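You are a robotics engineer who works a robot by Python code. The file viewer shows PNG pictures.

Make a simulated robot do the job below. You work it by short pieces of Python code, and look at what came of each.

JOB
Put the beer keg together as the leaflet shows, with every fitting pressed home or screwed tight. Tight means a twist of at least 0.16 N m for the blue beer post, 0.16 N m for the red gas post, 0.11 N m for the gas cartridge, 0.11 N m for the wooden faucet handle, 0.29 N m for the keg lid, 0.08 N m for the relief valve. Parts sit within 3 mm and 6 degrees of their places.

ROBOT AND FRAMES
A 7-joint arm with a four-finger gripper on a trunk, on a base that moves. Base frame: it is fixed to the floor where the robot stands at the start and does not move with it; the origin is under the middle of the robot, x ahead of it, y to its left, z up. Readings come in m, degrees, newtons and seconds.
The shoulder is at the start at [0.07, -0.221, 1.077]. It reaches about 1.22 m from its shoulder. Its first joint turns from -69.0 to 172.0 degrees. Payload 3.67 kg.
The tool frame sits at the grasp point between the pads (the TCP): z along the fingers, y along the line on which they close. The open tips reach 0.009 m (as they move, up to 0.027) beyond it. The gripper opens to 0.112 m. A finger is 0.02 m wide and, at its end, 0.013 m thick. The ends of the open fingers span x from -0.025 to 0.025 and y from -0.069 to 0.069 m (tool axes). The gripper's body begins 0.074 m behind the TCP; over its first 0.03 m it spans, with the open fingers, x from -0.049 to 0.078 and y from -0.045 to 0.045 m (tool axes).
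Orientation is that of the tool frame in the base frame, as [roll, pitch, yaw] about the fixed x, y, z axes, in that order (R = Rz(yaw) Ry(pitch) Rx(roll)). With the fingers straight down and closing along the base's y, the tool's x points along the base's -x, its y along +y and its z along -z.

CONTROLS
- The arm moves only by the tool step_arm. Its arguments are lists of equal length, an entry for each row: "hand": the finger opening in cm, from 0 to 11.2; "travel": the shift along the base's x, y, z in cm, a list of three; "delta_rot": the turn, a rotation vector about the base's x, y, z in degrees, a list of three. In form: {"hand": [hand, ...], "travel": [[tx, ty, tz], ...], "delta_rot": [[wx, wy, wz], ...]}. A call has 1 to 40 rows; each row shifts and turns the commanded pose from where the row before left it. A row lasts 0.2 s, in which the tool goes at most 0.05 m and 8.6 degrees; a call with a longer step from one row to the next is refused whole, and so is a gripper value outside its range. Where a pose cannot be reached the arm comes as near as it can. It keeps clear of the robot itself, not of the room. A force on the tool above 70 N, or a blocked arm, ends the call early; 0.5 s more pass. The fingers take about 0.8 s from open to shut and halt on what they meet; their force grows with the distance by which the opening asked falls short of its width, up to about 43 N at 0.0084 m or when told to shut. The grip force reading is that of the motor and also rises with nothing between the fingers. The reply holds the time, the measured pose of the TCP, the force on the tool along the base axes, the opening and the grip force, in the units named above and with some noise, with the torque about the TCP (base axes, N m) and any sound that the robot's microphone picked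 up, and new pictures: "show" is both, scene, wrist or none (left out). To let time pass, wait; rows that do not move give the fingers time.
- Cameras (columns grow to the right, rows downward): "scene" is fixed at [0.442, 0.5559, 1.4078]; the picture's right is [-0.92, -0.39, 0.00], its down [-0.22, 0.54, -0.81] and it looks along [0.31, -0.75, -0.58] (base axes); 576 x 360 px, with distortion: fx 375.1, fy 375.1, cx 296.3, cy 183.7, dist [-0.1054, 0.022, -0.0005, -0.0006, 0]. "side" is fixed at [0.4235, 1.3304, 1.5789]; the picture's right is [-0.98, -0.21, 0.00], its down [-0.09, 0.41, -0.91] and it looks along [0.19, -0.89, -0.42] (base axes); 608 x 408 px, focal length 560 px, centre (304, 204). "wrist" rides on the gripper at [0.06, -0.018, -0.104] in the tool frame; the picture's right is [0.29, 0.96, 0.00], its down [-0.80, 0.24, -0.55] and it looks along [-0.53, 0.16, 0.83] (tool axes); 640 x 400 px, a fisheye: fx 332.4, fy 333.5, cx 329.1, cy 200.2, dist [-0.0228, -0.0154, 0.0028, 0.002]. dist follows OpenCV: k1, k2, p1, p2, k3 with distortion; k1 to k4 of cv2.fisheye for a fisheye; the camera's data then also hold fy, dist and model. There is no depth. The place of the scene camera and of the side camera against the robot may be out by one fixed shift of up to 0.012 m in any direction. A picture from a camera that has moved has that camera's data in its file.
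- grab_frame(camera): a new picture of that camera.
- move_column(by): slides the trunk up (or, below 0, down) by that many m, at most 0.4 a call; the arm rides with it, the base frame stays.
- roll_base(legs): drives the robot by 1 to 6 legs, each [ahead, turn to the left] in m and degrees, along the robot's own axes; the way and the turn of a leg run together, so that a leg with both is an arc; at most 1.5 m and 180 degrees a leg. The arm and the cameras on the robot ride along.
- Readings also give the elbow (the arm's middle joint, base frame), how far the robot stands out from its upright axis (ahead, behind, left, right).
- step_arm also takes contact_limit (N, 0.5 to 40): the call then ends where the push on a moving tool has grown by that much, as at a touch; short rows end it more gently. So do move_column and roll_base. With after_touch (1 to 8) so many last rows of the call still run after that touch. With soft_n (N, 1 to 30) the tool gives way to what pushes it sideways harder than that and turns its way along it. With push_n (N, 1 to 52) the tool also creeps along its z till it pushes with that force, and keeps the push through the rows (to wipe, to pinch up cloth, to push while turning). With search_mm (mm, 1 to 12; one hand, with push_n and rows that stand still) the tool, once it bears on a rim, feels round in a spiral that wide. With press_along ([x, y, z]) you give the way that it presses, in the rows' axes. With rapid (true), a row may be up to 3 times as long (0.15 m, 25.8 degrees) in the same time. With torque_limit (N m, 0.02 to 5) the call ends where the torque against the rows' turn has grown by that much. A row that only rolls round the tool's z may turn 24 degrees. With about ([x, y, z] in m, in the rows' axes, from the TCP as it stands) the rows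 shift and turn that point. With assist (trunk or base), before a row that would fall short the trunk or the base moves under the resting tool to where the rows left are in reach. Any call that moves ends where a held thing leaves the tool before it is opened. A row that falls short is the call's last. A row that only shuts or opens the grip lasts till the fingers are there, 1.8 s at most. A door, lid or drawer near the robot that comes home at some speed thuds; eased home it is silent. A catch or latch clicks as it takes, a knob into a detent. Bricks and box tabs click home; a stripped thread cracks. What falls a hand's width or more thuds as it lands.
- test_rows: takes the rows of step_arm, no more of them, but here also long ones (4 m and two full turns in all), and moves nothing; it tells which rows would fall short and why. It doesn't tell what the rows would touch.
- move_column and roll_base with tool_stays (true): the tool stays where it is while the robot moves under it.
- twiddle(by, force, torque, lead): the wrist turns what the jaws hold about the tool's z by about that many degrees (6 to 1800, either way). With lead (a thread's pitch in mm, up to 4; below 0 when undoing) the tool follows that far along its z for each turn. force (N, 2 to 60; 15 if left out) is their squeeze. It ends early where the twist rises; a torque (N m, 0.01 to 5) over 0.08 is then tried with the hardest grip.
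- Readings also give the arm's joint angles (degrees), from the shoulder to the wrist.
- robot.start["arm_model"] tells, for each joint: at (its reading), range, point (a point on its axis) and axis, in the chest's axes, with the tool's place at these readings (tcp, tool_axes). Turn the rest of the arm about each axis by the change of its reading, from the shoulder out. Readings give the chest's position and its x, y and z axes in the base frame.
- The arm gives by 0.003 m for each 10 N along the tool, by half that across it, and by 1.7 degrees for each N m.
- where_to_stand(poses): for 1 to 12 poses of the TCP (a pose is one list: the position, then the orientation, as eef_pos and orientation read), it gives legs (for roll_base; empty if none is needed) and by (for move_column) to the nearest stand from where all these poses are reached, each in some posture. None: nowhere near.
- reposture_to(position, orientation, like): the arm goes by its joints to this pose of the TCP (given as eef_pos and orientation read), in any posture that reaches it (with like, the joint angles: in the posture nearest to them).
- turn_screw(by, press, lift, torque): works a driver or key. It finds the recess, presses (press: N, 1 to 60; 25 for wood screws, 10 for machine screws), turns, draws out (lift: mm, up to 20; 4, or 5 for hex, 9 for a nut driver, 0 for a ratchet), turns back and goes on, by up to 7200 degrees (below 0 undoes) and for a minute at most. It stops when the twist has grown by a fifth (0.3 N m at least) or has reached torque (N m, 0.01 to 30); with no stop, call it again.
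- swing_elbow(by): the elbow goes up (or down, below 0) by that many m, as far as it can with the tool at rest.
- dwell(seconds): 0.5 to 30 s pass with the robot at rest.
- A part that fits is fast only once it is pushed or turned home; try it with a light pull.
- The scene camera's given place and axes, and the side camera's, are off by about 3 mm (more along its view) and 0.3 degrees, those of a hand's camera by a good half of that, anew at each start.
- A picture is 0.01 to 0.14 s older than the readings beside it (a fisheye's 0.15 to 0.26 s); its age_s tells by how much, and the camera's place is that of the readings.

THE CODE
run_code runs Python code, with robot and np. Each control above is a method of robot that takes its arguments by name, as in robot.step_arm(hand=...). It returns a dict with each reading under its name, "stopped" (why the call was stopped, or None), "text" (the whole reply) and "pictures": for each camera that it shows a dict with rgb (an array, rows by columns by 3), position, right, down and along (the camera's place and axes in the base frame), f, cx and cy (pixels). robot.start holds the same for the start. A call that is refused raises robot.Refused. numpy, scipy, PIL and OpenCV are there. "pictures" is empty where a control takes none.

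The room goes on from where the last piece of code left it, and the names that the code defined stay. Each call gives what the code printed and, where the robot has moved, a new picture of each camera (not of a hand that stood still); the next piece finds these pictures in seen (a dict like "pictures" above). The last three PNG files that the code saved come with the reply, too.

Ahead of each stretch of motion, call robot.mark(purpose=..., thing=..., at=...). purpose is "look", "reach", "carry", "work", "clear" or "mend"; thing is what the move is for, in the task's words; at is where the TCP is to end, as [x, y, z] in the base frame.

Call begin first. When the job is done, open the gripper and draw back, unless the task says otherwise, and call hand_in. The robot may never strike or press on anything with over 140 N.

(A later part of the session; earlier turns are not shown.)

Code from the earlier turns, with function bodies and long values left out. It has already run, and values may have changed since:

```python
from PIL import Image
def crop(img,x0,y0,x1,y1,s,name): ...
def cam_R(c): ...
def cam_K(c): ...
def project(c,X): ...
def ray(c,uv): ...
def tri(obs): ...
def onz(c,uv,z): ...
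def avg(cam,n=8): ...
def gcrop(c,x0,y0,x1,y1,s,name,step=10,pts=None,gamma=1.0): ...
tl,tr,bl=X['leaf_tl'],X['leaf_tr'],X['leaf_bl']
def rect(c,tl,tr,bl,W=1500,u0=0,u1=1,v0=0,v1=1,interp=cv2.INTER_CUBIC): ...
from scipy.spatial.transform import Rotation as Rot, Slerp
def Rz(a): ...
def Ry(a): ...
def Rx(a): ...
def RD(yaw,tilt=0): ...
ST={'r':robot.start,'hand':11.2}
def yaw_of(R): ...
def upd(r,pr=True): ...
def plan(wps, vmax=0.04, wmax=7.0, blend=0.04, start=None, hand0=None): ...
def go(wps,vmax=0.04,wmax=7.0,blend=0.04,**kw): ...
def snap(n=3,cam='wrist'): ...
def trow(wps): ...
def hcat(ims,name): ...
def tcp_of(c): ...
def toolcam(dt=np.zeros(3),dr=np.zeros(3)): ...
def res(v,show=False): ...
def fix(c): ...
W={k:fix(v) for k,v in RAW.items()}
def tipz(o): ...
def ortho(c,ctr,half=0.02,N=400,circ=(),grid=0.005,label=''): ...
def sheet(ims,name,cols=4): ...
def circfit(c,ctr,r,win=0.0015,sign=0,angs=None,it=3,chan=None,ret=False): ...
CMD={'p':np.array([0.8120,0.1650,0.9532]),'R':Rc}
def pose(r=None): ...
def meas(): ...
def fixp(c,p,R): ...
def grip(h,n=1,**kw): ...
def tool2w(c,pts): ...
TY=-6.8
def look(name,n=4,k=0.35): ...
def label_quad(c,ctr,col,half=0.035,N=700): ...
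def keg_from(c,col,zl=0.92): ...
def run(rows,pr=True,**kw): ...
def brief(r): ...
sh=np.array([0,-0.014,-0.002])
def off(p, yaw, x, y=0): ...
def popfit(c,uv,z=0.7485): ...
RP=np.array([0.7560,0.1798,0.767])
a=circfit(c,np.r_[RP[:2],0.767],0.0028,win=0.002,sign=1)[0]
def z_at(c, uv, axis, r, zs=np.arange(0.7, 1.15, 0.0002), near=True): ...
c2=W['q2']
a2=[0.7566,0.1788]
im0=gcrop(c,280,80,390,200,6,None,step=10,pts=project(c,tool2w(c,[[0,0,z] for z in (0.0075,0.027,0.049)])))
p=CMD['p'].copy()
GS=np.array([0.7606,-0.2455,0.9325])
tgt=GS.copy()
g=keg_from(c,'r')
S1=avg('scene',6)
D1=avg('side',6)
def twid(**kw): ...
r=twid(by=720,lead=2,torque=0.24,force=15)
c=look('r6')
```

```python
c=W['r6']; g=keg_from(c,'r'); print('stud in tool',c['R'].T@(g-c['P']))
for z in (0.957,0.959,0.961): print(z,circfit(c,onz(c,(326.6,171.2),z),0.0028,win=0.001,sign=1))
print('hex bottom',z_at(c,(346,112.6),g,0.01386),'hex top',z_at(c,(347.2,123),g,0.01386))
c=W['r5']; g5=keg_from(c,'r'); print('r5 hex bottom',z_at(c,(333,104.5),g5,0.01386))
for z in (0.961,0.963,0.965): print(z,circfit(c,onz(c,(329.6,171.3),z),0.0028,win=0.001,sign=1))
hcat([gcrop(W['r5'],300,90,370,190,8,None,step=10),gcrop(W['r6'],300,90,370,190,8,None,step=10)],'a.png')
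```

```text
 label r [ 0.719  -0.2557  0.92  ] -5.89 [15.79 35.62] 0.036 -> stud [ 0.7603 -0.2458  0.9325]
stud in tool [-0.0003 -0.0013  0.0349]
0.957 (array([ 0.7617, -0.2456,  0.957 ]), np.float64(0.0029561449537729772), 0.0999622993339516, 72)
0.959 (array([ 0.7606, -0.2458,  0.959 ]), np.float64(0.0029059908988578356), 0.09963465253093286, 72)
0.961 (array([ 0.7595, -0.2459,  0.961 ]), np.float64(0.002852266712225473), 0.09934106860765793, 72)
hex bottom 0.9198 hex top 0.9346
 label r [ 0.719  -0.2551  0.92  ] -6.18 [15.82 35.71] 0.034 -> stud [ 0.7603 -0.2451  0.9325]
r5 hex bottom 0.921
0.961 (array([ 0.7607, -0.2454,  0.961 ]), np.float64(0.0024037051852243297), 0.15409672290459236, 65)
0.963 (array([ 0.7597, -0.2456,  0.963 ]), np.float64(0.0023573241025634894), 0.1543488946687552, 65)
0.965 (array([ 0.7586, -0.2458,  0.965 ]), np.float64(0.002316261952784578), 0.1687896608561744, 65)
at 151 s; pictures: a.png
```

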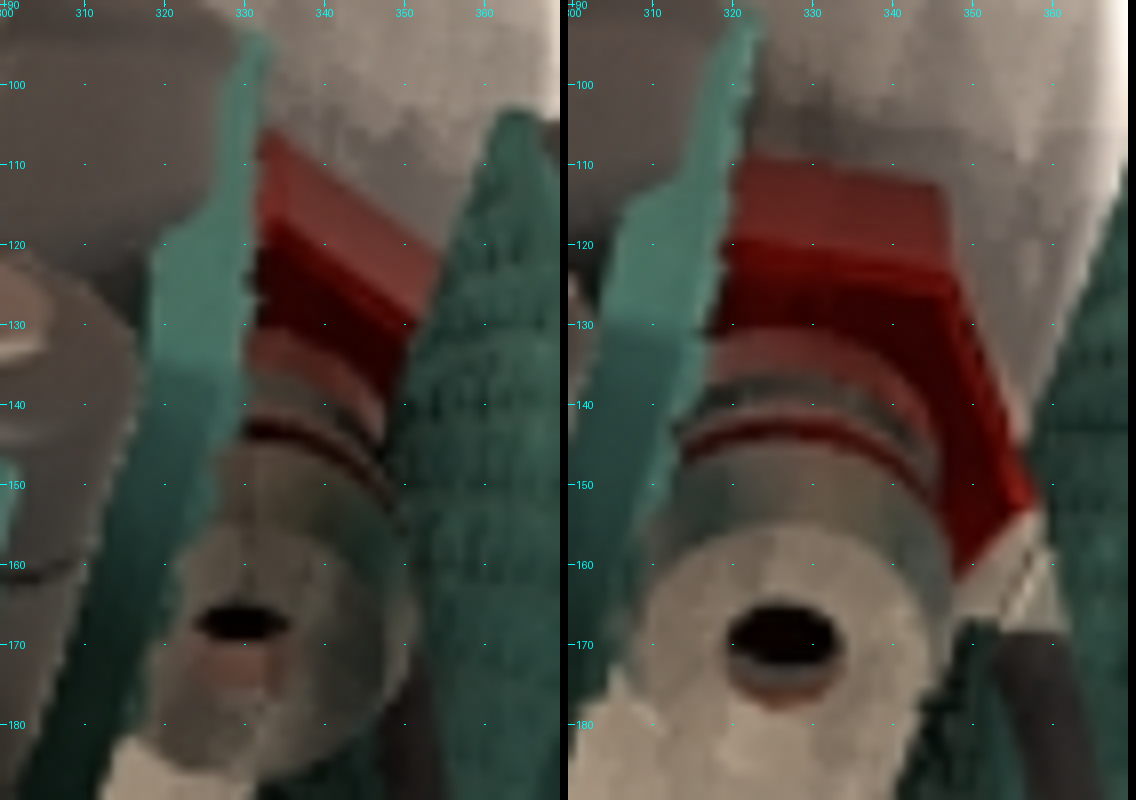

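```python
def turn(deg,step,tl=None,pitch=0.0,hold=0,**kw):
    # clockwise seen from above for deg>0
    n=int(np.ceil(abs(deg)/step)); d=deg/n; h=ST['hand']; y0=yaw_of(CMD['R'])
    rows={'hand':[h]*(n+hold),'travel':[[0,0,-pitch/10*d/360]]*n+[[0,0,0]]*hold,'delta_rot':[[0,0,-d]]*n+[[0,0,0]]*hold}
    if tl: kw['torque_limit']=tl
    p0=CMD['p'].copy()
    r=run(rows,**kw)
    if r['stopped']:
        m=meas(); CMD['R']=RD(yaw_of(m[1])); CMD['p']=np.r_[p0[:2],m[0][2]]
    print('  turned',round((y0-yaw_of(CMD['R'])+180)%360-180,1),'yaw now',round(yaw_of(CMD['R']),1))
    return r
r=go([(np.r_[g[:2],0.9672],RD(TY),2.0)],vmax=0.005)
r=grip(0.5)
r=turn(120,3,tl=0.2,pitch=1.5)
print(r['text'])
```

```text
t=151.9 p=[ 0.7607 -0.2444  0.9676] yaw=-6.9 z=[-0.0011  0.0054] F=[0.0, -0.1, 0.2] T=[0.05, -0.04, -0.01] open=0.0201 grip=0.0 q=[143.7, 21.1, 17.6, 99.9, -34.2, -53.2, 31.7] | joints allow a turn about the tool's z of: [180.0, -220.0]
t=152.7 p=[ 0.7615 -0.2438  0.9666] yaw=-6.9 z=[-0.0028  0.0056] F=[0.3, 3.3, 0.2] T=[-0.04, 0.03, -0.05] open=0.0124 grip=26.8 q=[143.6, 21.1, 17.7, 99.9, -34.2, -53.3, 31.7] | mean force: [-0.3, 1.75, 0.24] | joints allow a turn about the tool's z of: [180.0, -220.0]
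t=161.1 p=[ 0.7613 -0.2439  0.9662] yaw=-126.5 z=[0.0031 0.0042] F=[-1.3, 3.4, 0.9] T=[-0.03, 0.01, -0.01] open=0.0124 grip=25.5 q=[146.5, -2.5, -5.0, 100.2, 7.2, -46.4, 118.7] | joints allow a turn about the tool's z of: [60.0, -340.0]
  turned 120.0 yaw now -126.8
time: 161.1
eef_pos: [0.7613, -0.2439, 0.9662]
orientation: [180.0, -0.3, 53.5]
wrist_force: [-1.3, 3.4, 0.9]
torque: [-0.03, 0.01, -0.01]
opening: 0.0124
grip_force: 25.5
joint angles: [146.5, -2.5, -5.0, 100.2, 7.2, -46.4, 118.7]
elbow: [0.3867, -0.2026, 1.4904]
joints allow a turn about the tool's z of: [60.0, -340.0]
trunk travel left (down, up): [-0.527, 0.313]
robot x, y, heading: [0.0045, -0.0015, -0.0]
stands out: [0.819, 0.28, 0.3, 0.3]
chest position: [0.0004, -0.001, 1.0788]
chest axes: [[1.0, -0.0001, -0.0002], [0.0001, 1.0, 0.0001], [0.0002, -0.0001, 1.0]]
at 161 s; pictures: scene, wrist, side
```

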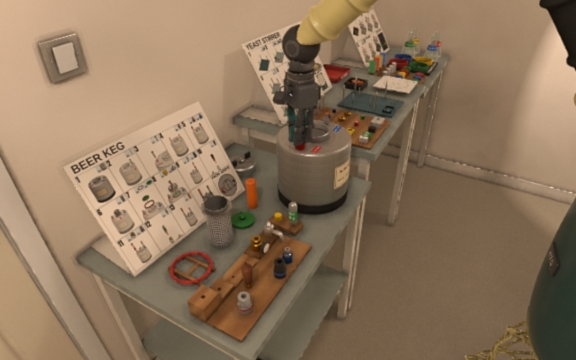

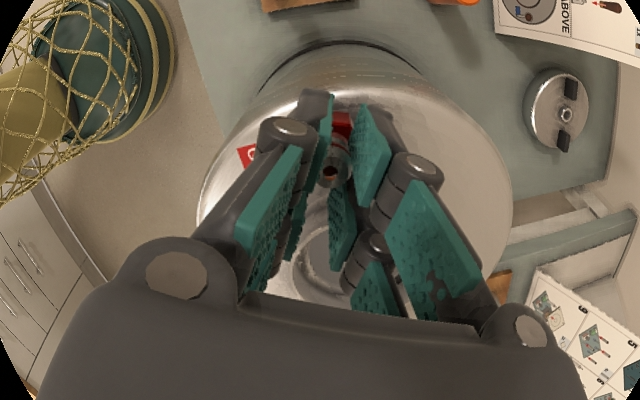

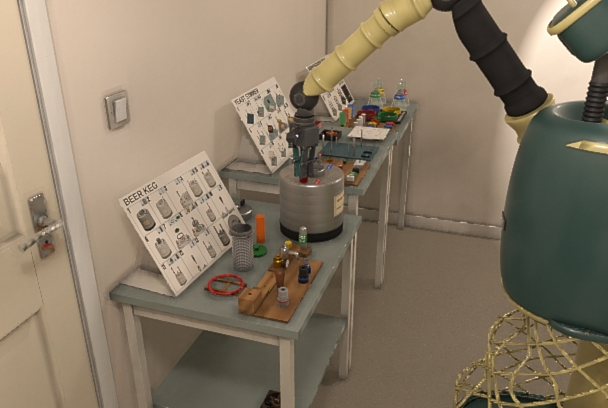

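```python
r=turn(50,4,tl=0.12,pitch=1.5,hold=3)
S2=avg('scene',10); D2=avg('side',10)
hcat([gcrop(S1,288,132,318,160,14,None),gcrop(S2,288,132,318,160,14,None)],'a.png')
hcat([gcrop(D1,290,165,320,190,14,None),gcrop(D2,290,165,320,190,14,None)],'b.png')
for nm,a,b,sl in (('scene',S1,S2,(slice(140,156),slice(298,302))),('side',D1,D2,(slice(173,188),slice(301,306)))):
    for im in (a,b):
        v=im['rgb'][sl].astype(float); print(nm,(v[...,1]).mean(1).round(0))
c=look('r7'); gcrop(c,300,90,370,190,8,'c.png',step=10)
```

```text
t=164.4 p=[ 0.7596 -0.2439  0.9657] yaw=-176.7 z=[0.0034 0.0019] F=[-2.7, 3.6, -0.2] T=[0.16, 0.05, 0.02] open=0.0124 grip=25.6 q=[144.8, -12.4, -14.2, 100.2, 24.3, -49.2, 155.4] | mean force: [-2.53, 3.13, -0.07] | joints allow a turn about the tool's z of: [10.0, -360.0]
  turned 50.0 yaw now -176.8
scene [ 46.  47.  44.  30.  13.   8.   8.  11.  26.  49.  72.  89. 100. 110. 121. 100.]
scene [ 44.  46.  44.  40.  34.  19.  10.  10.  10.  21.  49.  80.  97. 110. 125. 104.]
side [ 41.  41.  41.  36.  13.   6.   6.   7.  22.  52.  74.  94. 135. 120.  94.]
side [ 42.  47.  49.  48.  33.  16.  11.  10.  11.  27.  60.  96. 136. 129.  97.]
r7 at [ 0.7603 -0.245   0.9663] meas-cmd mm [-0.1  2.3 -0.5] rot [ 0.04 -0.32  0.13]
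at 164 s; pictures: scene, wrist, side, a.png, b.png, c.png
```

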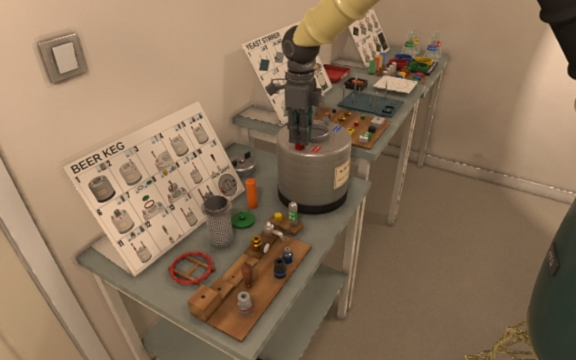

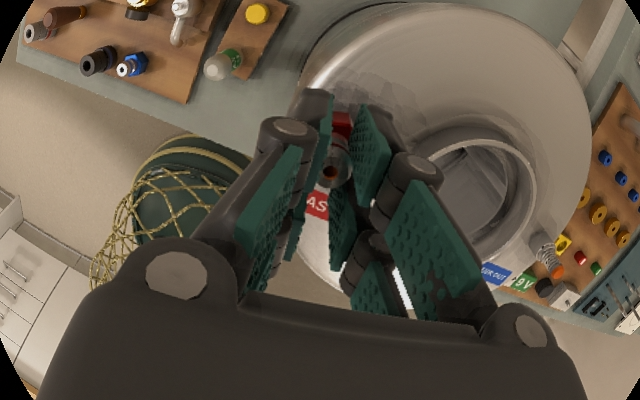

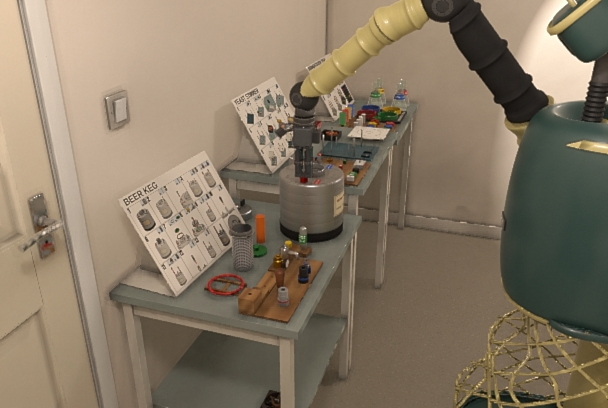

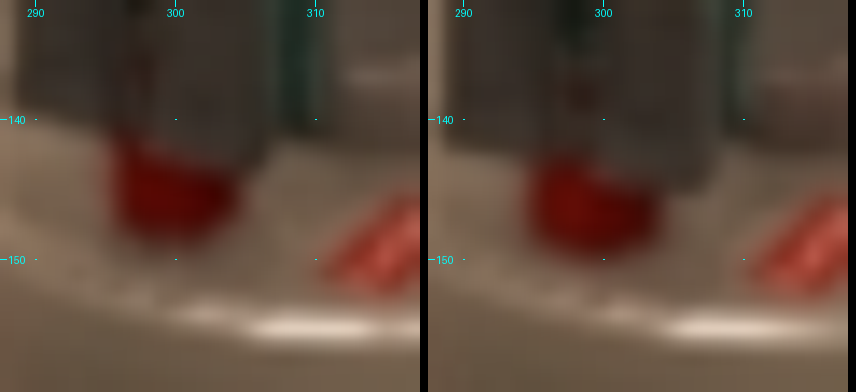

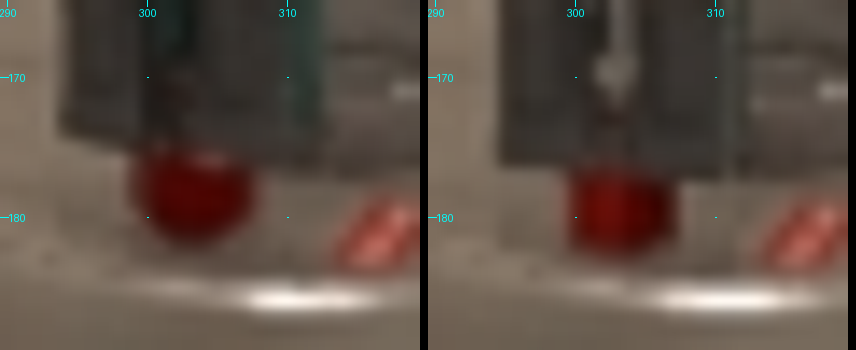

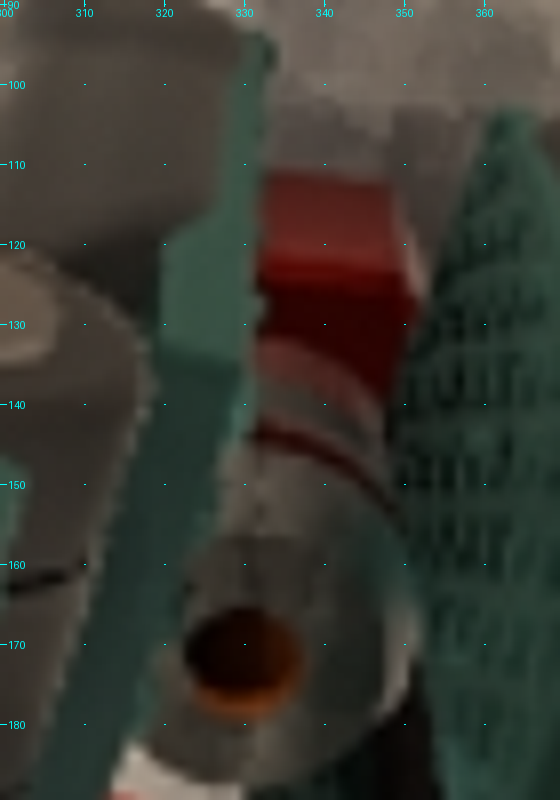

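```python
def rewind(deg,hand,dp=(0,0,0),close=None,step=22):
    # open, turn back anticlockwise, and shut again
    n=int(np.ceil(deg/step))+1; w=np.ones(n); w[0]=w[-1]=0.5; w=w/w.sum()
    rows={'hand':[hand]*(n+1),'travel':[list(np.array(dp)*100)]+[[0,0,0]]*n,'delta_rot':[[0,0,0]]+[[0,0,deg*k] for k in w]}
    if close is not None:
        rows['hand'].append(close); rows['travel'].append([0,0,0]); rows['delta_rot'].append([0,0,0])
    return run(rows)
CMD['p']=CMD['p']
r=grip(2.1)
r=rewind(280,2.1,close=0.75)
print(yaw_of(CMD['R']))
r=turn(240,6,tl=0.1,pitch=1.5)
print(r['text'])
```

```text
t=165.8 p=[ 0.7598 -0.2442  0.9654] yaw=-176.8 z=[0.0051 0.002 ] F=[-0.4, -1.4, -0.8] T=[-0.02, -0.03, 0.0] open=0.0212 grip=0.1 q=[144.7, -12.3, -14.3, 100.2, 24.3, -49.2, 155.5] | mean force: [-0.56, 0.22, -0.13] | joints allow a turn about the tool's z of: [0.0, -360.0]
t=169.7 p=[ 0.761  -0.245   0.9692] yaw=103.5 z=[-0.0056 -0.0067] F=[-1.2, 3.4, 0.4] T=[0.02, 0.04, 0.05] open=0.0131 grip=24.3 q=[134.7, 35.9, 37.8, 99.8, -56.3, -66.8, -63.5] | joints allow a turn about the tool's z of: [290.0, -110.0]
103.20000000000003
t=174.9 p=[ 0.7598 -0.2451  0.9669] yaw=-32.0 z=[-0.0004  0.0126] F=[-1.1, 1.1, 0.7] T=[-0.04, -0.02, -0.11] open=0.0126 grip=23.0 q=[145.0, 16.7, 12.9, 99.9, -26.6, -50.4, 51.0] | joints allow a turn about the tool's z of: [160.0, -250.0] | stopped in row 24: the torque grew by the amount asked; the commanded pose is now the measured one
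  rebased [ 0.7602 -0.2451  0.9662] meas [ 0.7602 -0.2451  0.9662]
  turned 135.2 yaw now -32.0
time: 174.9
eef_pos: [0.7598, -0.2451, 0.9669]
orientation: [179.4, -0.4, 148.0]
wrist_force: [-1.1, 1.1, 0.7]
torque: [-0.04, -0.02, -0.11]
opening: 0.0126
grip_force: 23.0
joint angles: [145.0, 16.7, 12.9, 99.9, -26.6, -50.4, 51.0]
elbow: [0.3878, -0.3632, 1.4676]
joints allow a turn about the tool's z of: [160.0, -250.0]
trunk travel left (down, up): [-0.527, 0.313]
robot x, y, heading: [0.0045, -0.0015, -0.0]
stands out: [0.826, 0.28, 0.3, 0.444]
chest position: [0.0002, -0.0012, 1.079]
chest axes: [[1.0, 0.0, -0.0001], [0.0, 1.0, 0.0003], [0.0001, -0.0003, 1.0]]
stopped in row 24: the torque grew by the amount asked; the commanded pose is now the measured one
at 175 s; pictures: scene, wrist, side
```

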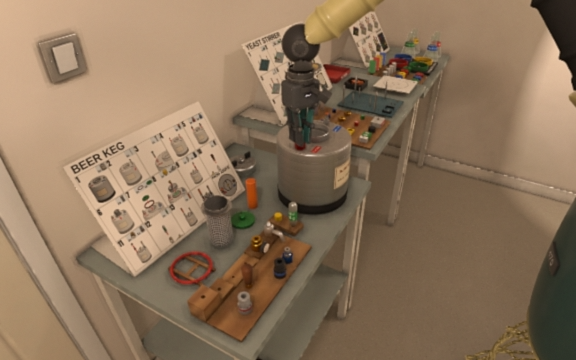

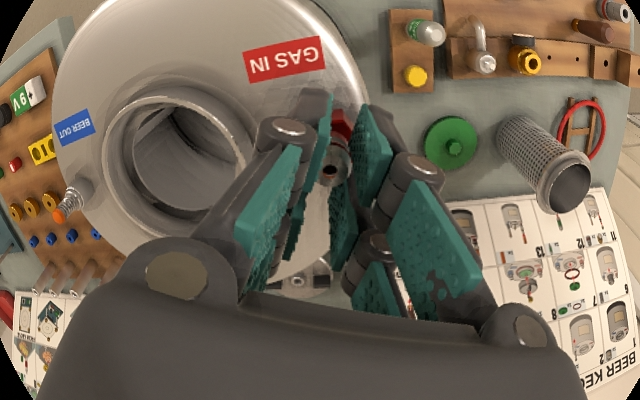

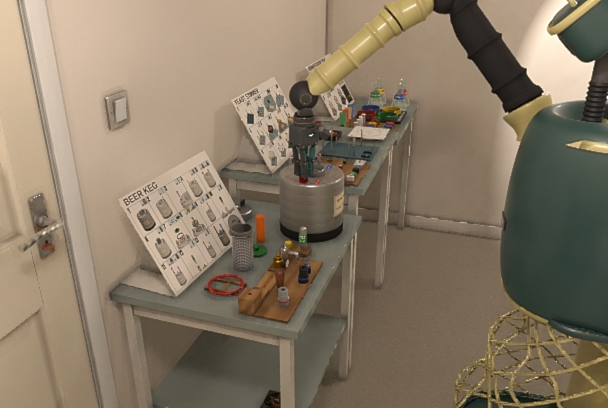

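```python
r=grip(0.4)
for i in range(12):
    r=turn(2,1,pr=False); print(r['time'],r['torque'],r['wrist_force'],r['orientation'],r['grip_force'],r['joint angles'][-1],r['text'].split('\n')[-1])
    if r['torque'][2]>0.2 or r['stopped']: break
```

```text
t=175.5 p=[ 0.7598 -0.2452  0.9669] yaw=-31.6 z=[-0.0005  0.0126] F=[0.3, 1.8, 0.2] T=[-0.01, 0.02, -0.09] open=0.0126 grip=42.5 q=[145.0, 16.7, 12.9, 99.9, -26.7, -50.4, 50.8] | mean force: [-1.0, 1.72, 0.71] | joints allow a turn about the tool's z of: [160.0, -250.0]
  turned 2.0 yaw now -34.0
176.2 [-0.05, 0.0, 0.17] [-1.4, 1.1, 1.6] [179.5, -0.4, 146.9] 42.7 51.8 chest axes: [[1.0, 0.0, -0.0001], [0.0, 1.0, 0.0002], [0.0001, -0.0002, 1.0]]
  turned 2.0 yaw now -36.0
177.0 [-0.09, -0.03, 0.13] [-1.8, 2.7, -0.2] [179.4, -0.4, 144.9] 42.8 53.4 chest axes: [[1.0, 0.0, -0.0002], [0.0, 1.0, 0.0003], [0.0002, -0.0003, 1.0]]
  turned 2.0 yaw now -38.0
177.6 [-0.05, -0.01, 0.16] [0.1, -1.5, 0.1] [179.5, -0.3, 142.9] 42.5 54.8 chest axes: [[1.0, 0.0, -0.0003], [0.0, 1.0, 0.0004], [0.0003, -0.0004, 1.0]]
  turned 2.0 yaw now -40.0
178.2 [-0.13, -0.03, 0.21] [1.0, -3.2, 1.0] [179.5, -0.2, 141.1] 42.9 56.1 chest axes: [[1.0, -0.0002, -0.0002], [0.0002, 1.0, 0.0002], [0.0002, -0.0002, 1.0]]
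at 178 s; pictures: scene, wrist, side
```

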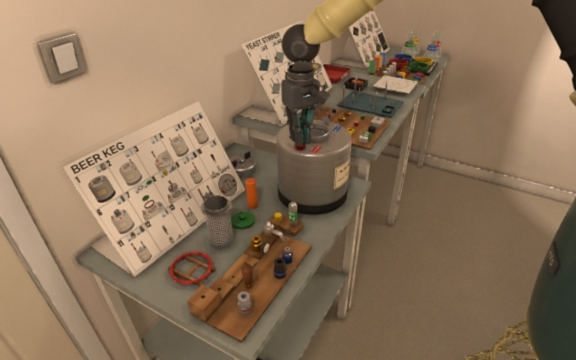

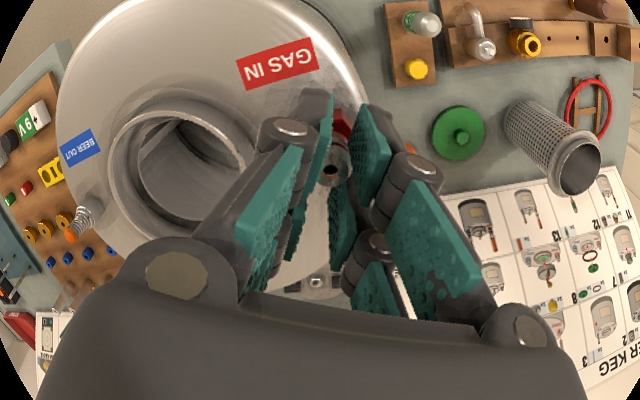

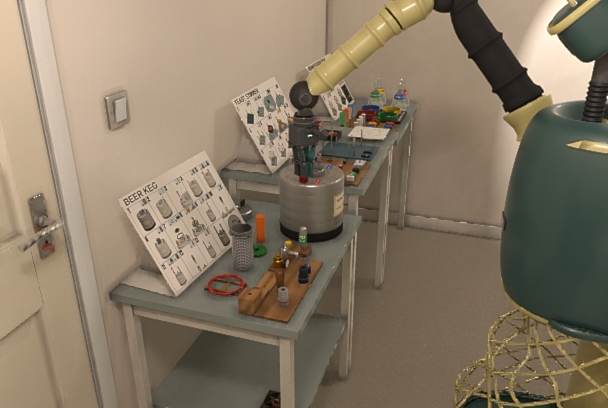

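```python
ca=avg('wrist',4)
for i in range(4):
    r=turn(2,1,pr=False); print(r['time'],r['torque'],r['wrist_force'],r['orientation'])
    if r['torque'][2]>0.245 or r['stopped']: break
r=robot.dwell(seconds=0.5); upd(r)
cb=avg('wrist',4)
hcat([gcrop(ca,315,95,365,190,9,None,step=10),gcrop(cb,315,95,365,190,9,None,step=10)],'a.png')
c=look('r8')
a=rect(c,tl+sh,tr+sh,bl+sh,W=1500,u0=0.0,u1=1.02,v0=0.0,v1=1.02); Image.fromarray(a).save('b.png')
```

```text
turned 2.0 yaw now -42.0
178.8 [-0.09, -0.07, 0.17] [0.5, -2.3, -0.7] [179.5, -0.4, 139.0]
  turned 2.0 yaw now -44.0
179.4 [-0.13, -0.07, 0.22] [1.6, -3.9, 0.2] [179.6, -0.2, 137.1]
  turned 2.0 yaw now -46.0
180.2 [0.0, -0.03, 0.25] [-1.6, 0.3, 0.8] [179.5, -0.4, 135.0]
t=180.7 p=[ 0.7598 -0.2453  0.9668] yaw=-45.0 z=[0.0012 0.0111] F=[-1.2, 1.4, -0.5] T=[-0.05, -0.04, 0.25] open=0.0121 grip=42.3 q=[145.7, 13.7, 10.0, 100.0, -22.0, -49.0, 60.5] | mean force: [-1.06, 1.57, -0.18]
r8 at [ 0.76   -0.2451  0.9663] meas-cmd mm [-0.9 -0.2  0.2] rot [ 0.61 -0.    1.  ]
at 181 s; pictures: scene, wrist, side, a.png, b.png
```

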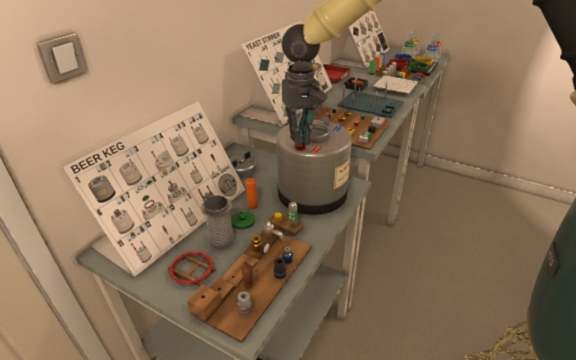

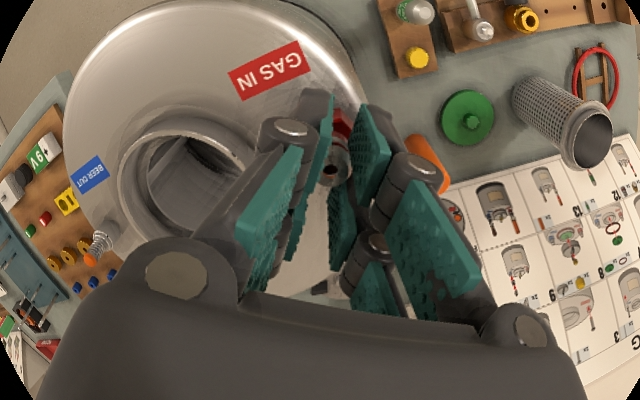

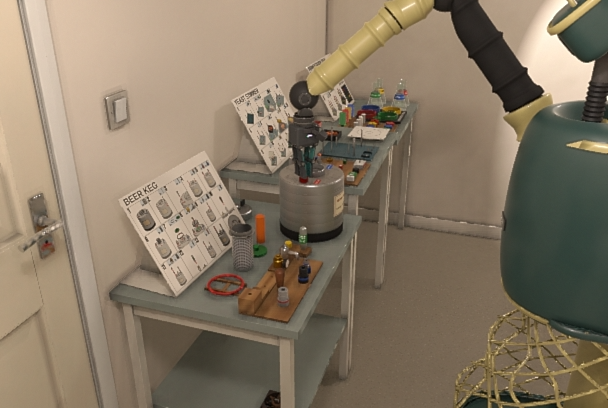

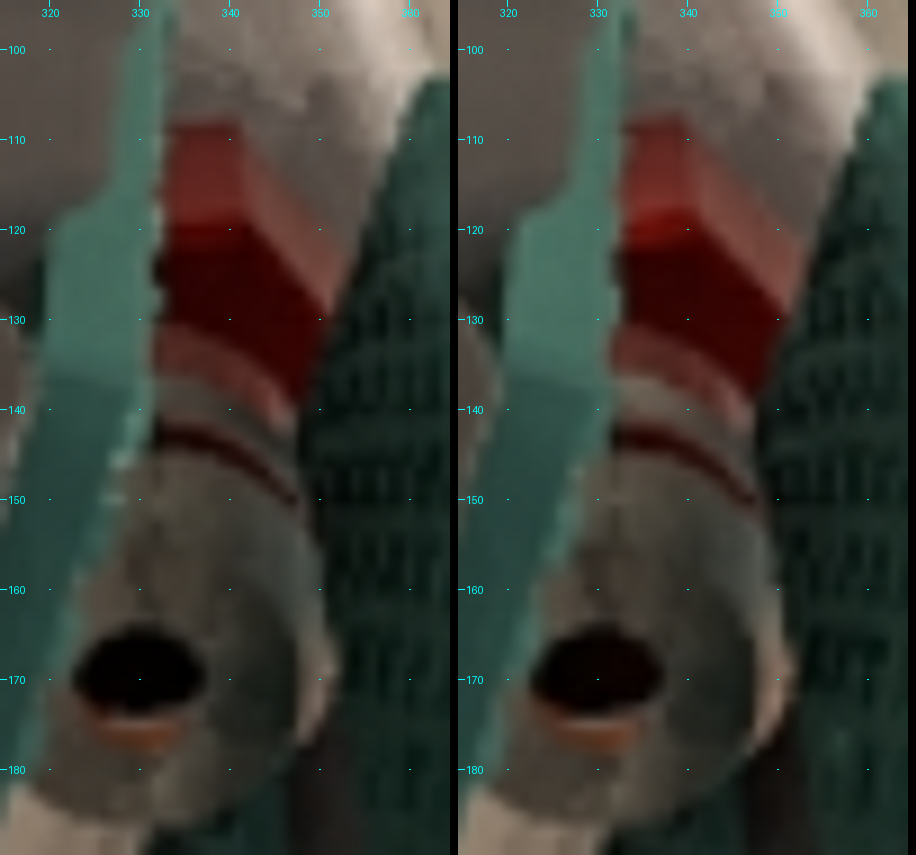

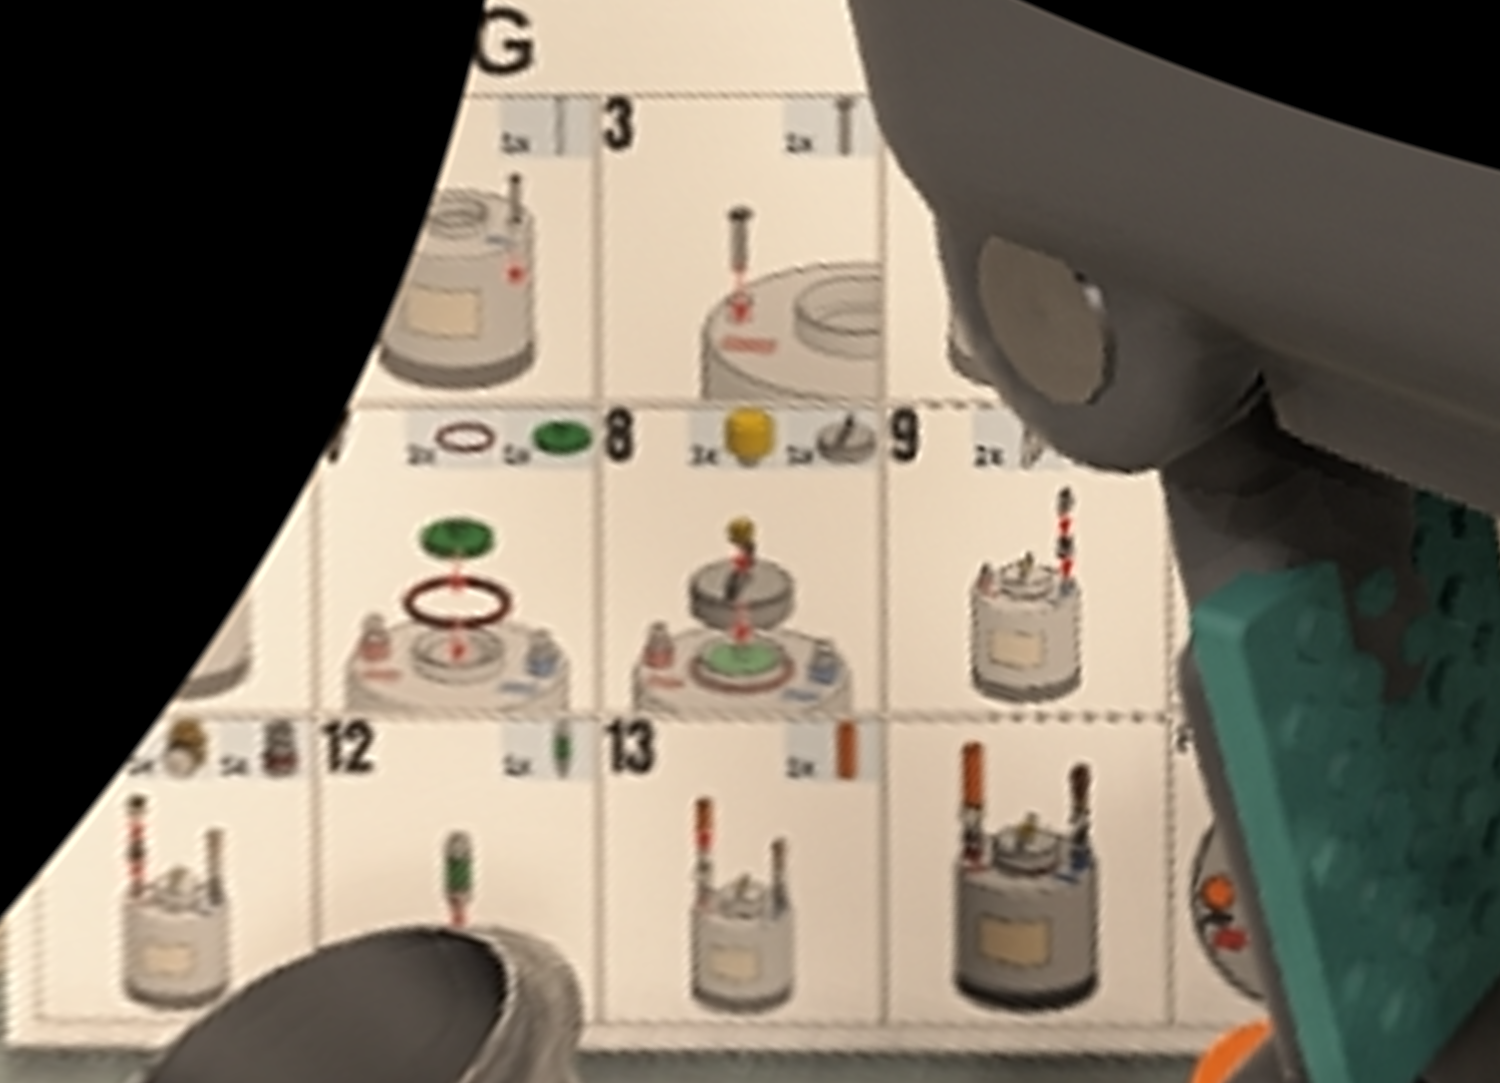

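```python
def reR():
    m=meas(); CMD['R']=m[1]
robot.mark(purpose='clear',thing='red gas post',at=(CMD['p']+[0,0,0.04]).tolist())
r=grip(2.3); reR()
BP=np.array([0.7076,-0.0325,0.767])
tgt=BP+[0,0,0.037]
r=go([(CMD['p']+[0,0,0.035],RD(-42),2.6)],vmax=0.02)
c=look('r9'); im0=gcrop(c,280,80,380,180,6,None,step=10)
robot.mark(purpose='reach',thing='blue beer post',at=tgt.tolist())
r=go([((0.73,-0.12,1.0),RD(-22),None),((tgt[0],tgt[1]-0.005,0.89),RD(TY),3.2),(tgt,RD(TY),3.2)],vmax=0.04,blend=0.06)
c=look('u1')
for z in (0.764,0.767,0.77):
    print(z,circfit(c,np.r_[BP[:2],z],0.0072,win=0.003,sign=-1),circfit(c,np.r_[BP[:2],z],0.0028,win=0.002,sign=1))
hcat([im0,gcrop(c,280,80,380,180,6,None,step=10,pts=project(c,tool2w(c,[[0,0,z] for z in (0.037,0.057,0.077)])))],'a.png')
```

```text
t=181.3 p=[ 0.761  -0.2462  0.9675] yaw=-45.4 z=[0.0001 0.0099] F=[0.2, -0.3, 0.2] T=[-0.03, -0.03, 0.0] open=0.0228 grip=0.2 q=[145.7, 13.7, 9.9, 99.9, -21.8, -49.1, 60.8] | mean force: [-0.29, 1.07, -0.92] | joints allow a turn about the tool's z of: [140.0, -260.0]
t=182.8 p=[ 0.7612 -0.2446  1.0014] yaw=-41.8 z=[0.0073 0.0029] F=[0.2, 0.6, -0.2] T=[-0.03, 0.03, 0.0] open=0.0258 grip=0.0 q=[147.8, 14.8, 11.4, 99.2, -23.3, -52.5, 58.6] | joints allow a turn about the tool's z of: [140.0, -260.0]
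r9 at [ 0.7601 -0.2448  1.0016] meas-cmd mm [0.2 0.8 0.8] rot [ 0.26 -0.35  0.11]
t=185.5 p=[ 0.7082 -0.0308  0.8049] yaw=-6.8 z=[-0.0028  0.0056] F=[0.1, -0.6, 0.2] T=[0.05, -0.01, -0.02] open=0.0319 grip=0.0 q=[132.6, 1.1, 22.8, 104.9, -31.4, -34.2, 48.8] | joints allow a turn about the tool's z of: [100.0, -250.0]
u1 at [ 0.708  -0.032   0.8042] meas-cmd mm [1.1 1.4 0.6] rot [ 0.3   0.16 -0.06]
0.764 (array([ 0.7078, -0.0348,  0.764 ]), np.float64(0.007129065866817238), 0.14590413587712864, 72) (array([ 0.7077, -0.0349,  0.764 ]), np.float64(0.002915294288539479), 0.08685658609468272, 72)
0.767 (array([ 0.7065, -0.035 ,  0.767 ]), np.float64(0.006979469571230354), 0.12397129945345385, 72) (array([ 0.7064, -0.0351,  0.767 ]), np.float64(0.0028587673080260434), 0.09047420611249112, 72)
0.77 (array([ 0.7053, -0.0352,  0.77  ]), np.float64(0.006832816281870509), 0.14597820732195838, 72) (array([ 0.7072, -0.0319,  0.77  ]), np.float64(0.0023372677429768208), 0.2924707899613897, 63)
at 186 s; pictures: scene, wrist, side, a.png
```

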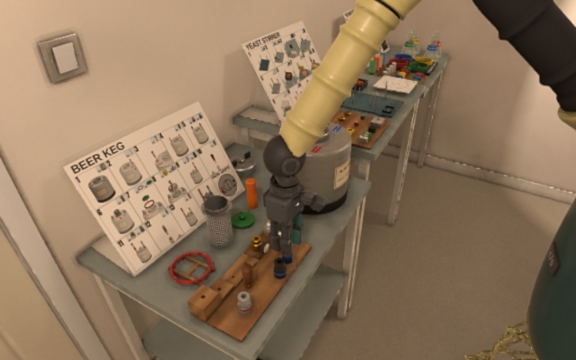

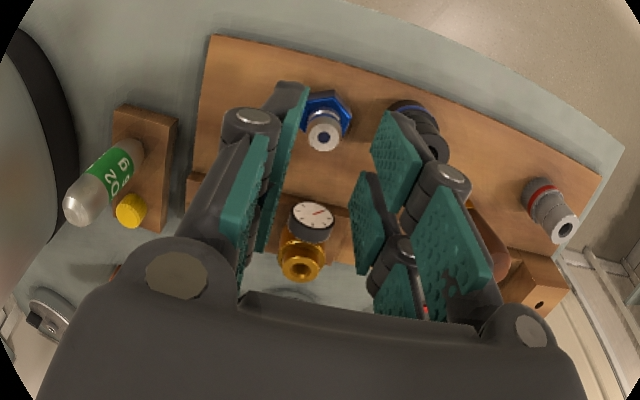

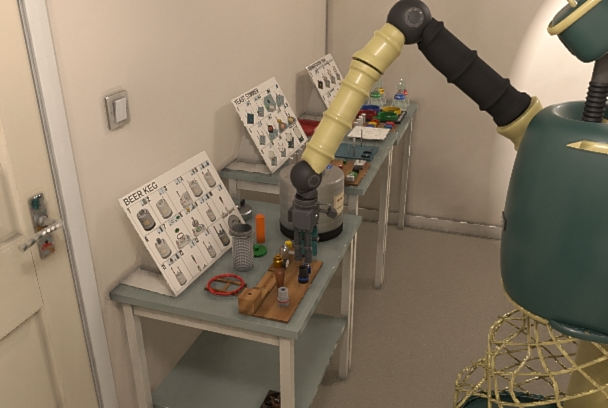

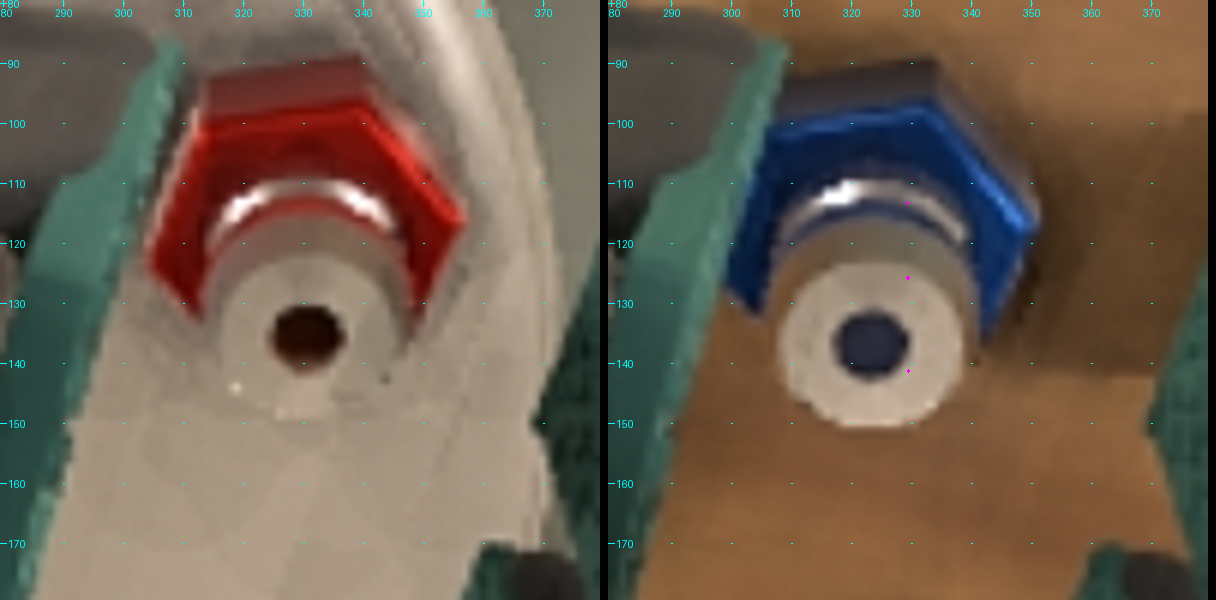

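```python
c=W['u1']; a=circfit(c,np.r_[0.7064,-0.0351,0.767],0.0028,win=0.001,sign=1)[0]
CMD['R']=Rot.from_rotvec([0.28,0.05,0],degrees=True).as_matrix()@CMD['R']
p=np.r_[a[:2],0.7745]
robot.mark(purpose='reach',thing='blue beer post',at=p.tolist())
r=go([(p+[0,0,0.014],RD(TY),2.5),(p,RD(TY),2.4)],vmax=0.012)
r=grip(0.6)
c=look('u2')
im0=gcrop(c,280,80,390,200,6,None,step=10,pts=project(c,tool2w(c,[[0,0,z] for z in (0.0075,0.027,0.049)])))
p=CMD['p'].copy()
BS=np.array([0.7422,-0.4088,0.9325])
tgt=BS.copy(); tgt[2]=1.02
robot.mark(purpose='carry',thing='blue beer post',at=tgt.tolist())
r=go([(p+[0,0,0.15],RD(TY),None),((0.712,-0.13,1.04),RD(TY),None),((0.735,-0.36,1.04),RD(TY),None),(tgt,RD(TY),None)],vmax=0.04,blend=0.06)
c=look('u3'); g=keg_from(c,'b')
hcat([im0,gcrop(c,280,80,390,200,6,None,step=10,pts=project(c,[g,g+[0,0,0.02]]))],'a.png')
```

```text
t=186.9 p=[ 0.7089 -0.0336  0.7749] yaw=-6.8 z=[-0.0002 -0.0017] F=[-0.2, 0.0, 0.5] T=[0.01, -0.02, 0.01] open=0.0241 grip=0.0 q=[130.2, 0.0, 21.6, 104.7, -32.7, -31.8, 49.7] | joints allow a turn about the tool's z of: [110.0, -250.0]
t=187.4 p=[ 0.7089 -0.0336  0.7747] yaw=-6.8 z=[-0.0002 -0.0017] F=[0.6, 0.1, -0.2] T=[0.01, 0.0, 0.03] open=0.0119 grip=26.9 q=[130.1, 0.0, 21.6, 104.7, -32.7, -31.7, 49.7] | mean force: [-0.12, -0.12, -0.24] | joints allow a turn about the tool's z of: [110.0, -250.0]
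u2 at [ 0.7072 -0.0348  0.7744] meas-cmd mm [ 2.1  0.7 -0.4] rot [-0.13  0.06  0.  ]
t=191.4 p=[ 0.7412 -0.4084  1.0213] yaw=-6.8 z=[-0.0002 -0.0017] F=[-0.5, -0.2, -0.8] T=[-0.02, -0.02, -0.01] open=0.0119 grip=26.1 q=[151.2, 32.5, 10.4, 97.5, -39.1, -61.2, 21.6] | joints allow a turn about the tool's z of: [210.0, -210.0]
u3 at [ 0.7419 -0.4086  1.0202] meas-cmd mm [-0.9  0.5  0.6] rot [-0.05  0.01 -0.01]
 label b [ 0.7055 -0.3891  0.92  ] -5.98 [15.78 35.73] 0.037 -> stud [ 0.7437 -0.4079  0.9325]
at 191 s; pictures: scene, wrist, side, a.png
```

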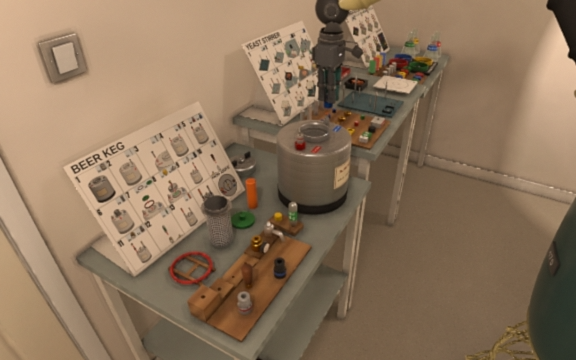

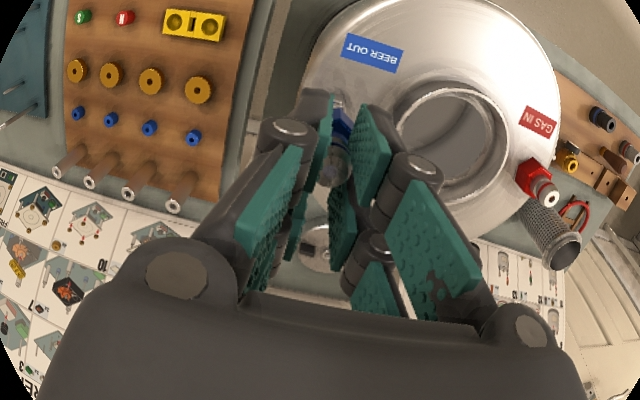

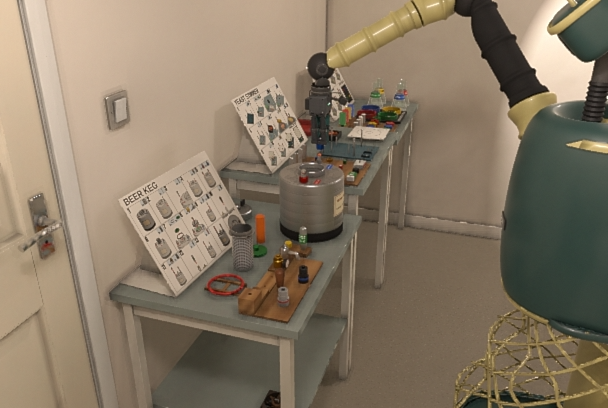

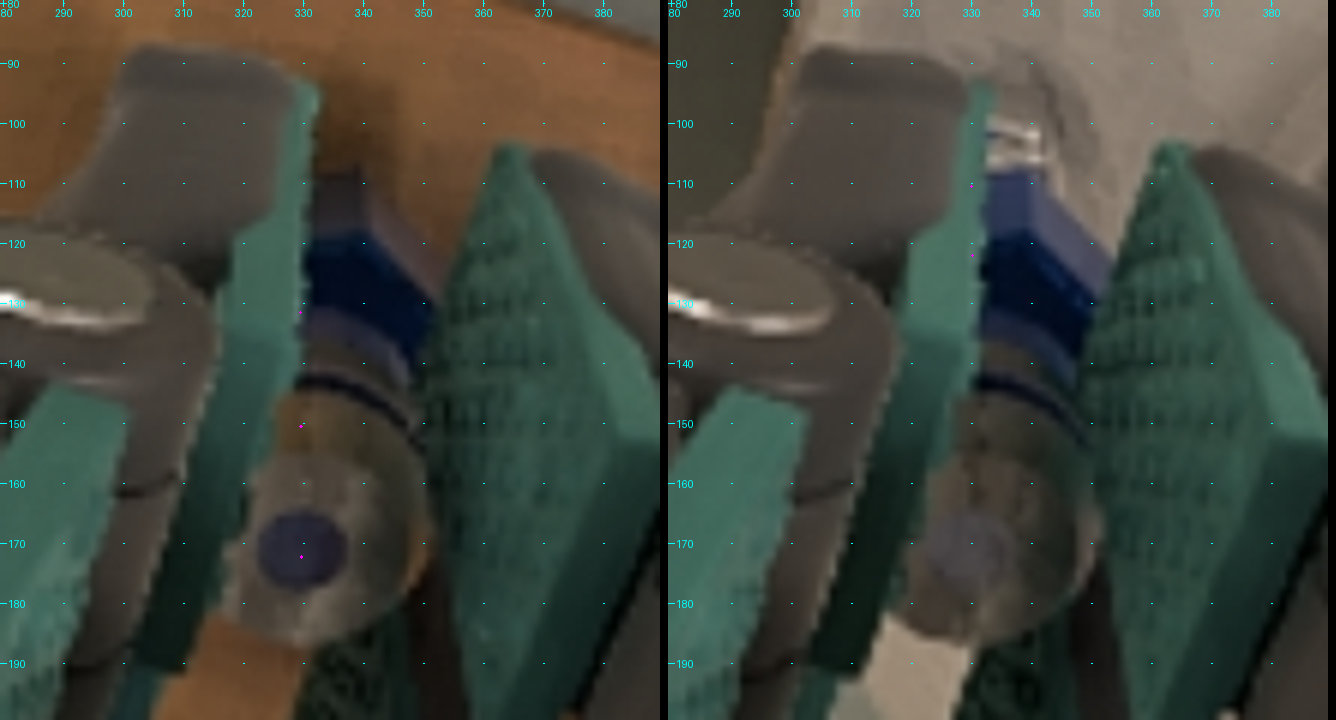

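```python
KY=-6.1
g=keg_from(W['u3'],'b')+[0.0001,0.0003,0]
robot.mark(purpose='carry',thing='blue beer post',at=[g[0],g[1],0.971])
r=go([((g[0],g[1],1.006),RD(TY),None),((g[0],g[1],0.988),RD(TY),None)],vmax=0.008)
c=look('u4'); g=keg_from(c,'b')+[0.0001,0.0003,0]; print('stud in tool',c['R'].T@(g-c['P']))
r=go([((g[0],g[1],0.985),RD(TY),None),((g[0],g[1],0.962),RD(TY),None)],vmax=0.002,contact_limit=4)
c=look('u5'); g=keg_from(c,'b'); print('stud in tool',c['R'].T@(g-c['P']))
S1=avg('scene',10); D1=avg('side',10)
```

```text
label b [ 0.7055 -0.3891  0.92  ] -5.98 [15.78 35.73] 0.037 -> stud [ 0.7438 -0.4077  0.9325]
t=192.9 p=[ 0.7437 -0.4082  0.9878] yaw=-6.8 z=[-0.0019 -0.0015] F=[-0.3, -0.4, -0.1] T=[0.03, 0.0, 0.01] open=0.0119 grip=26.4 q=[148.9, 32.7, 10.3, 98.3, -40.2, -58.4, 22.4] | joints allow a turn about the tool's z of: [210.0, -210.0]
u4 at [ 0.7437 -0.4074  0.9877] meas-cmd mm [-0.4 -0.  -1. ] rot [-0.04  0.11 -0.04]
 label b [ 0.7057 -0.3899  0.92  ] -5.87 [15.73 35.57] 0.034 -> stud [ 0.744  -0.4086  0.9325]
stud in tool [-0.0005 -0.0008  0.0552]
t=194.9 p=[ 0.7435 -0.4096  0.9798] yaw=-6.8 z=[-0.0002 -0.0017] F=[0.0, 0.6, 0.8] T=[0.02, 0.0, -0.03] open=0.0119 grip=26.5 q=[148.4, 32.7, 10.1, 98.3, -40.3, -57.7, 22.3] | joints allow a turn about the tool's z of: [210.0, -210.0] | stopped in row 7: the force on the tool changed by as much as was asked; the commanded pose now lies on the row's line, as far along as the tool got
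  rebased [ 0.7441 -0.4083  0.9799] meas [ 0.7437 -0.4092  0.9799]
u5 at [ 0.7439 -0.4086  0.9799] meas-cmd mm [-0.4 -0.9  0. ] rot [-0.09  0.02 -0.02]
 label b [ 0.7052 -0.3891  0.92  ] -6.02 [15.69 35.56] 0.041 -> stud [ 0.7435 -0.4078  0.9325]
stud in tool [0.0006 0.0008 0.0474]
at 195 s; pictures: scene, wrist, side
```

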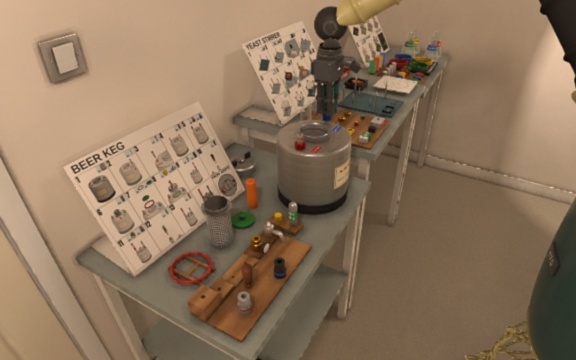

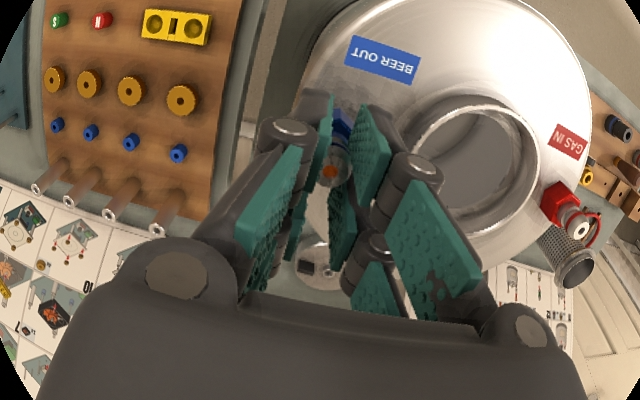

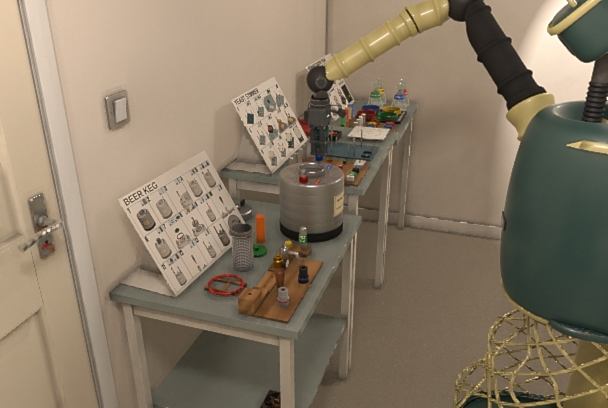

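```python
g=g+[0.0,0.0003,0]
r=go([((g[0],g[1],0.9802),RD(TY),None),((g[0],g[1],0.962),RD(TY),None)],vmax=0.0015,contact_limit=5)
c=look('u6'); g=keg_from(c,'b'); print('stud in tool',c['R'].T@(g-c['P']))
S1=avg('scene',10); D1=avg('side',10)
```

```text
t=196.4 p=[ 0.7446 -0.4076  0.9806] yaw=-6.8 z=[-0.0019 -0.0015] F=[-0.2, -0.2, -0.4] T=[-0.01, 0.0, 0.0] open=0.0119 grip=26.9 q=[148.4, 32.6, 10.1, 98.4, -40.2, -57.6, 22.4] | joints allow a turn about the tool's z of: [210.0, -210.0] | stopped in row 5: the force on the tool changed by as much as was asked; the commanded pose now lies on the row's line, as far along as the tool got
  rebased [ 0.7435 -0.4075  0.9795] meas [ 0.7439 -0.4071  0.9795]
u6 at [ 0.7436 -0.4074  0.9795] meas-cmd mm [0.5 0.4 0. ] rot [-0.11  0.09 -0.01]
 label b [ 0.7048 -0.3889  0.92  ] -5.99 [15.67 35.45] 0.04 -> stud [ 0.743  -0.4076  0.9325]
stud in tool [ 0.0006 -0.0003  0.047 ]
at 196 s; pictures: scene, wrist, side
```

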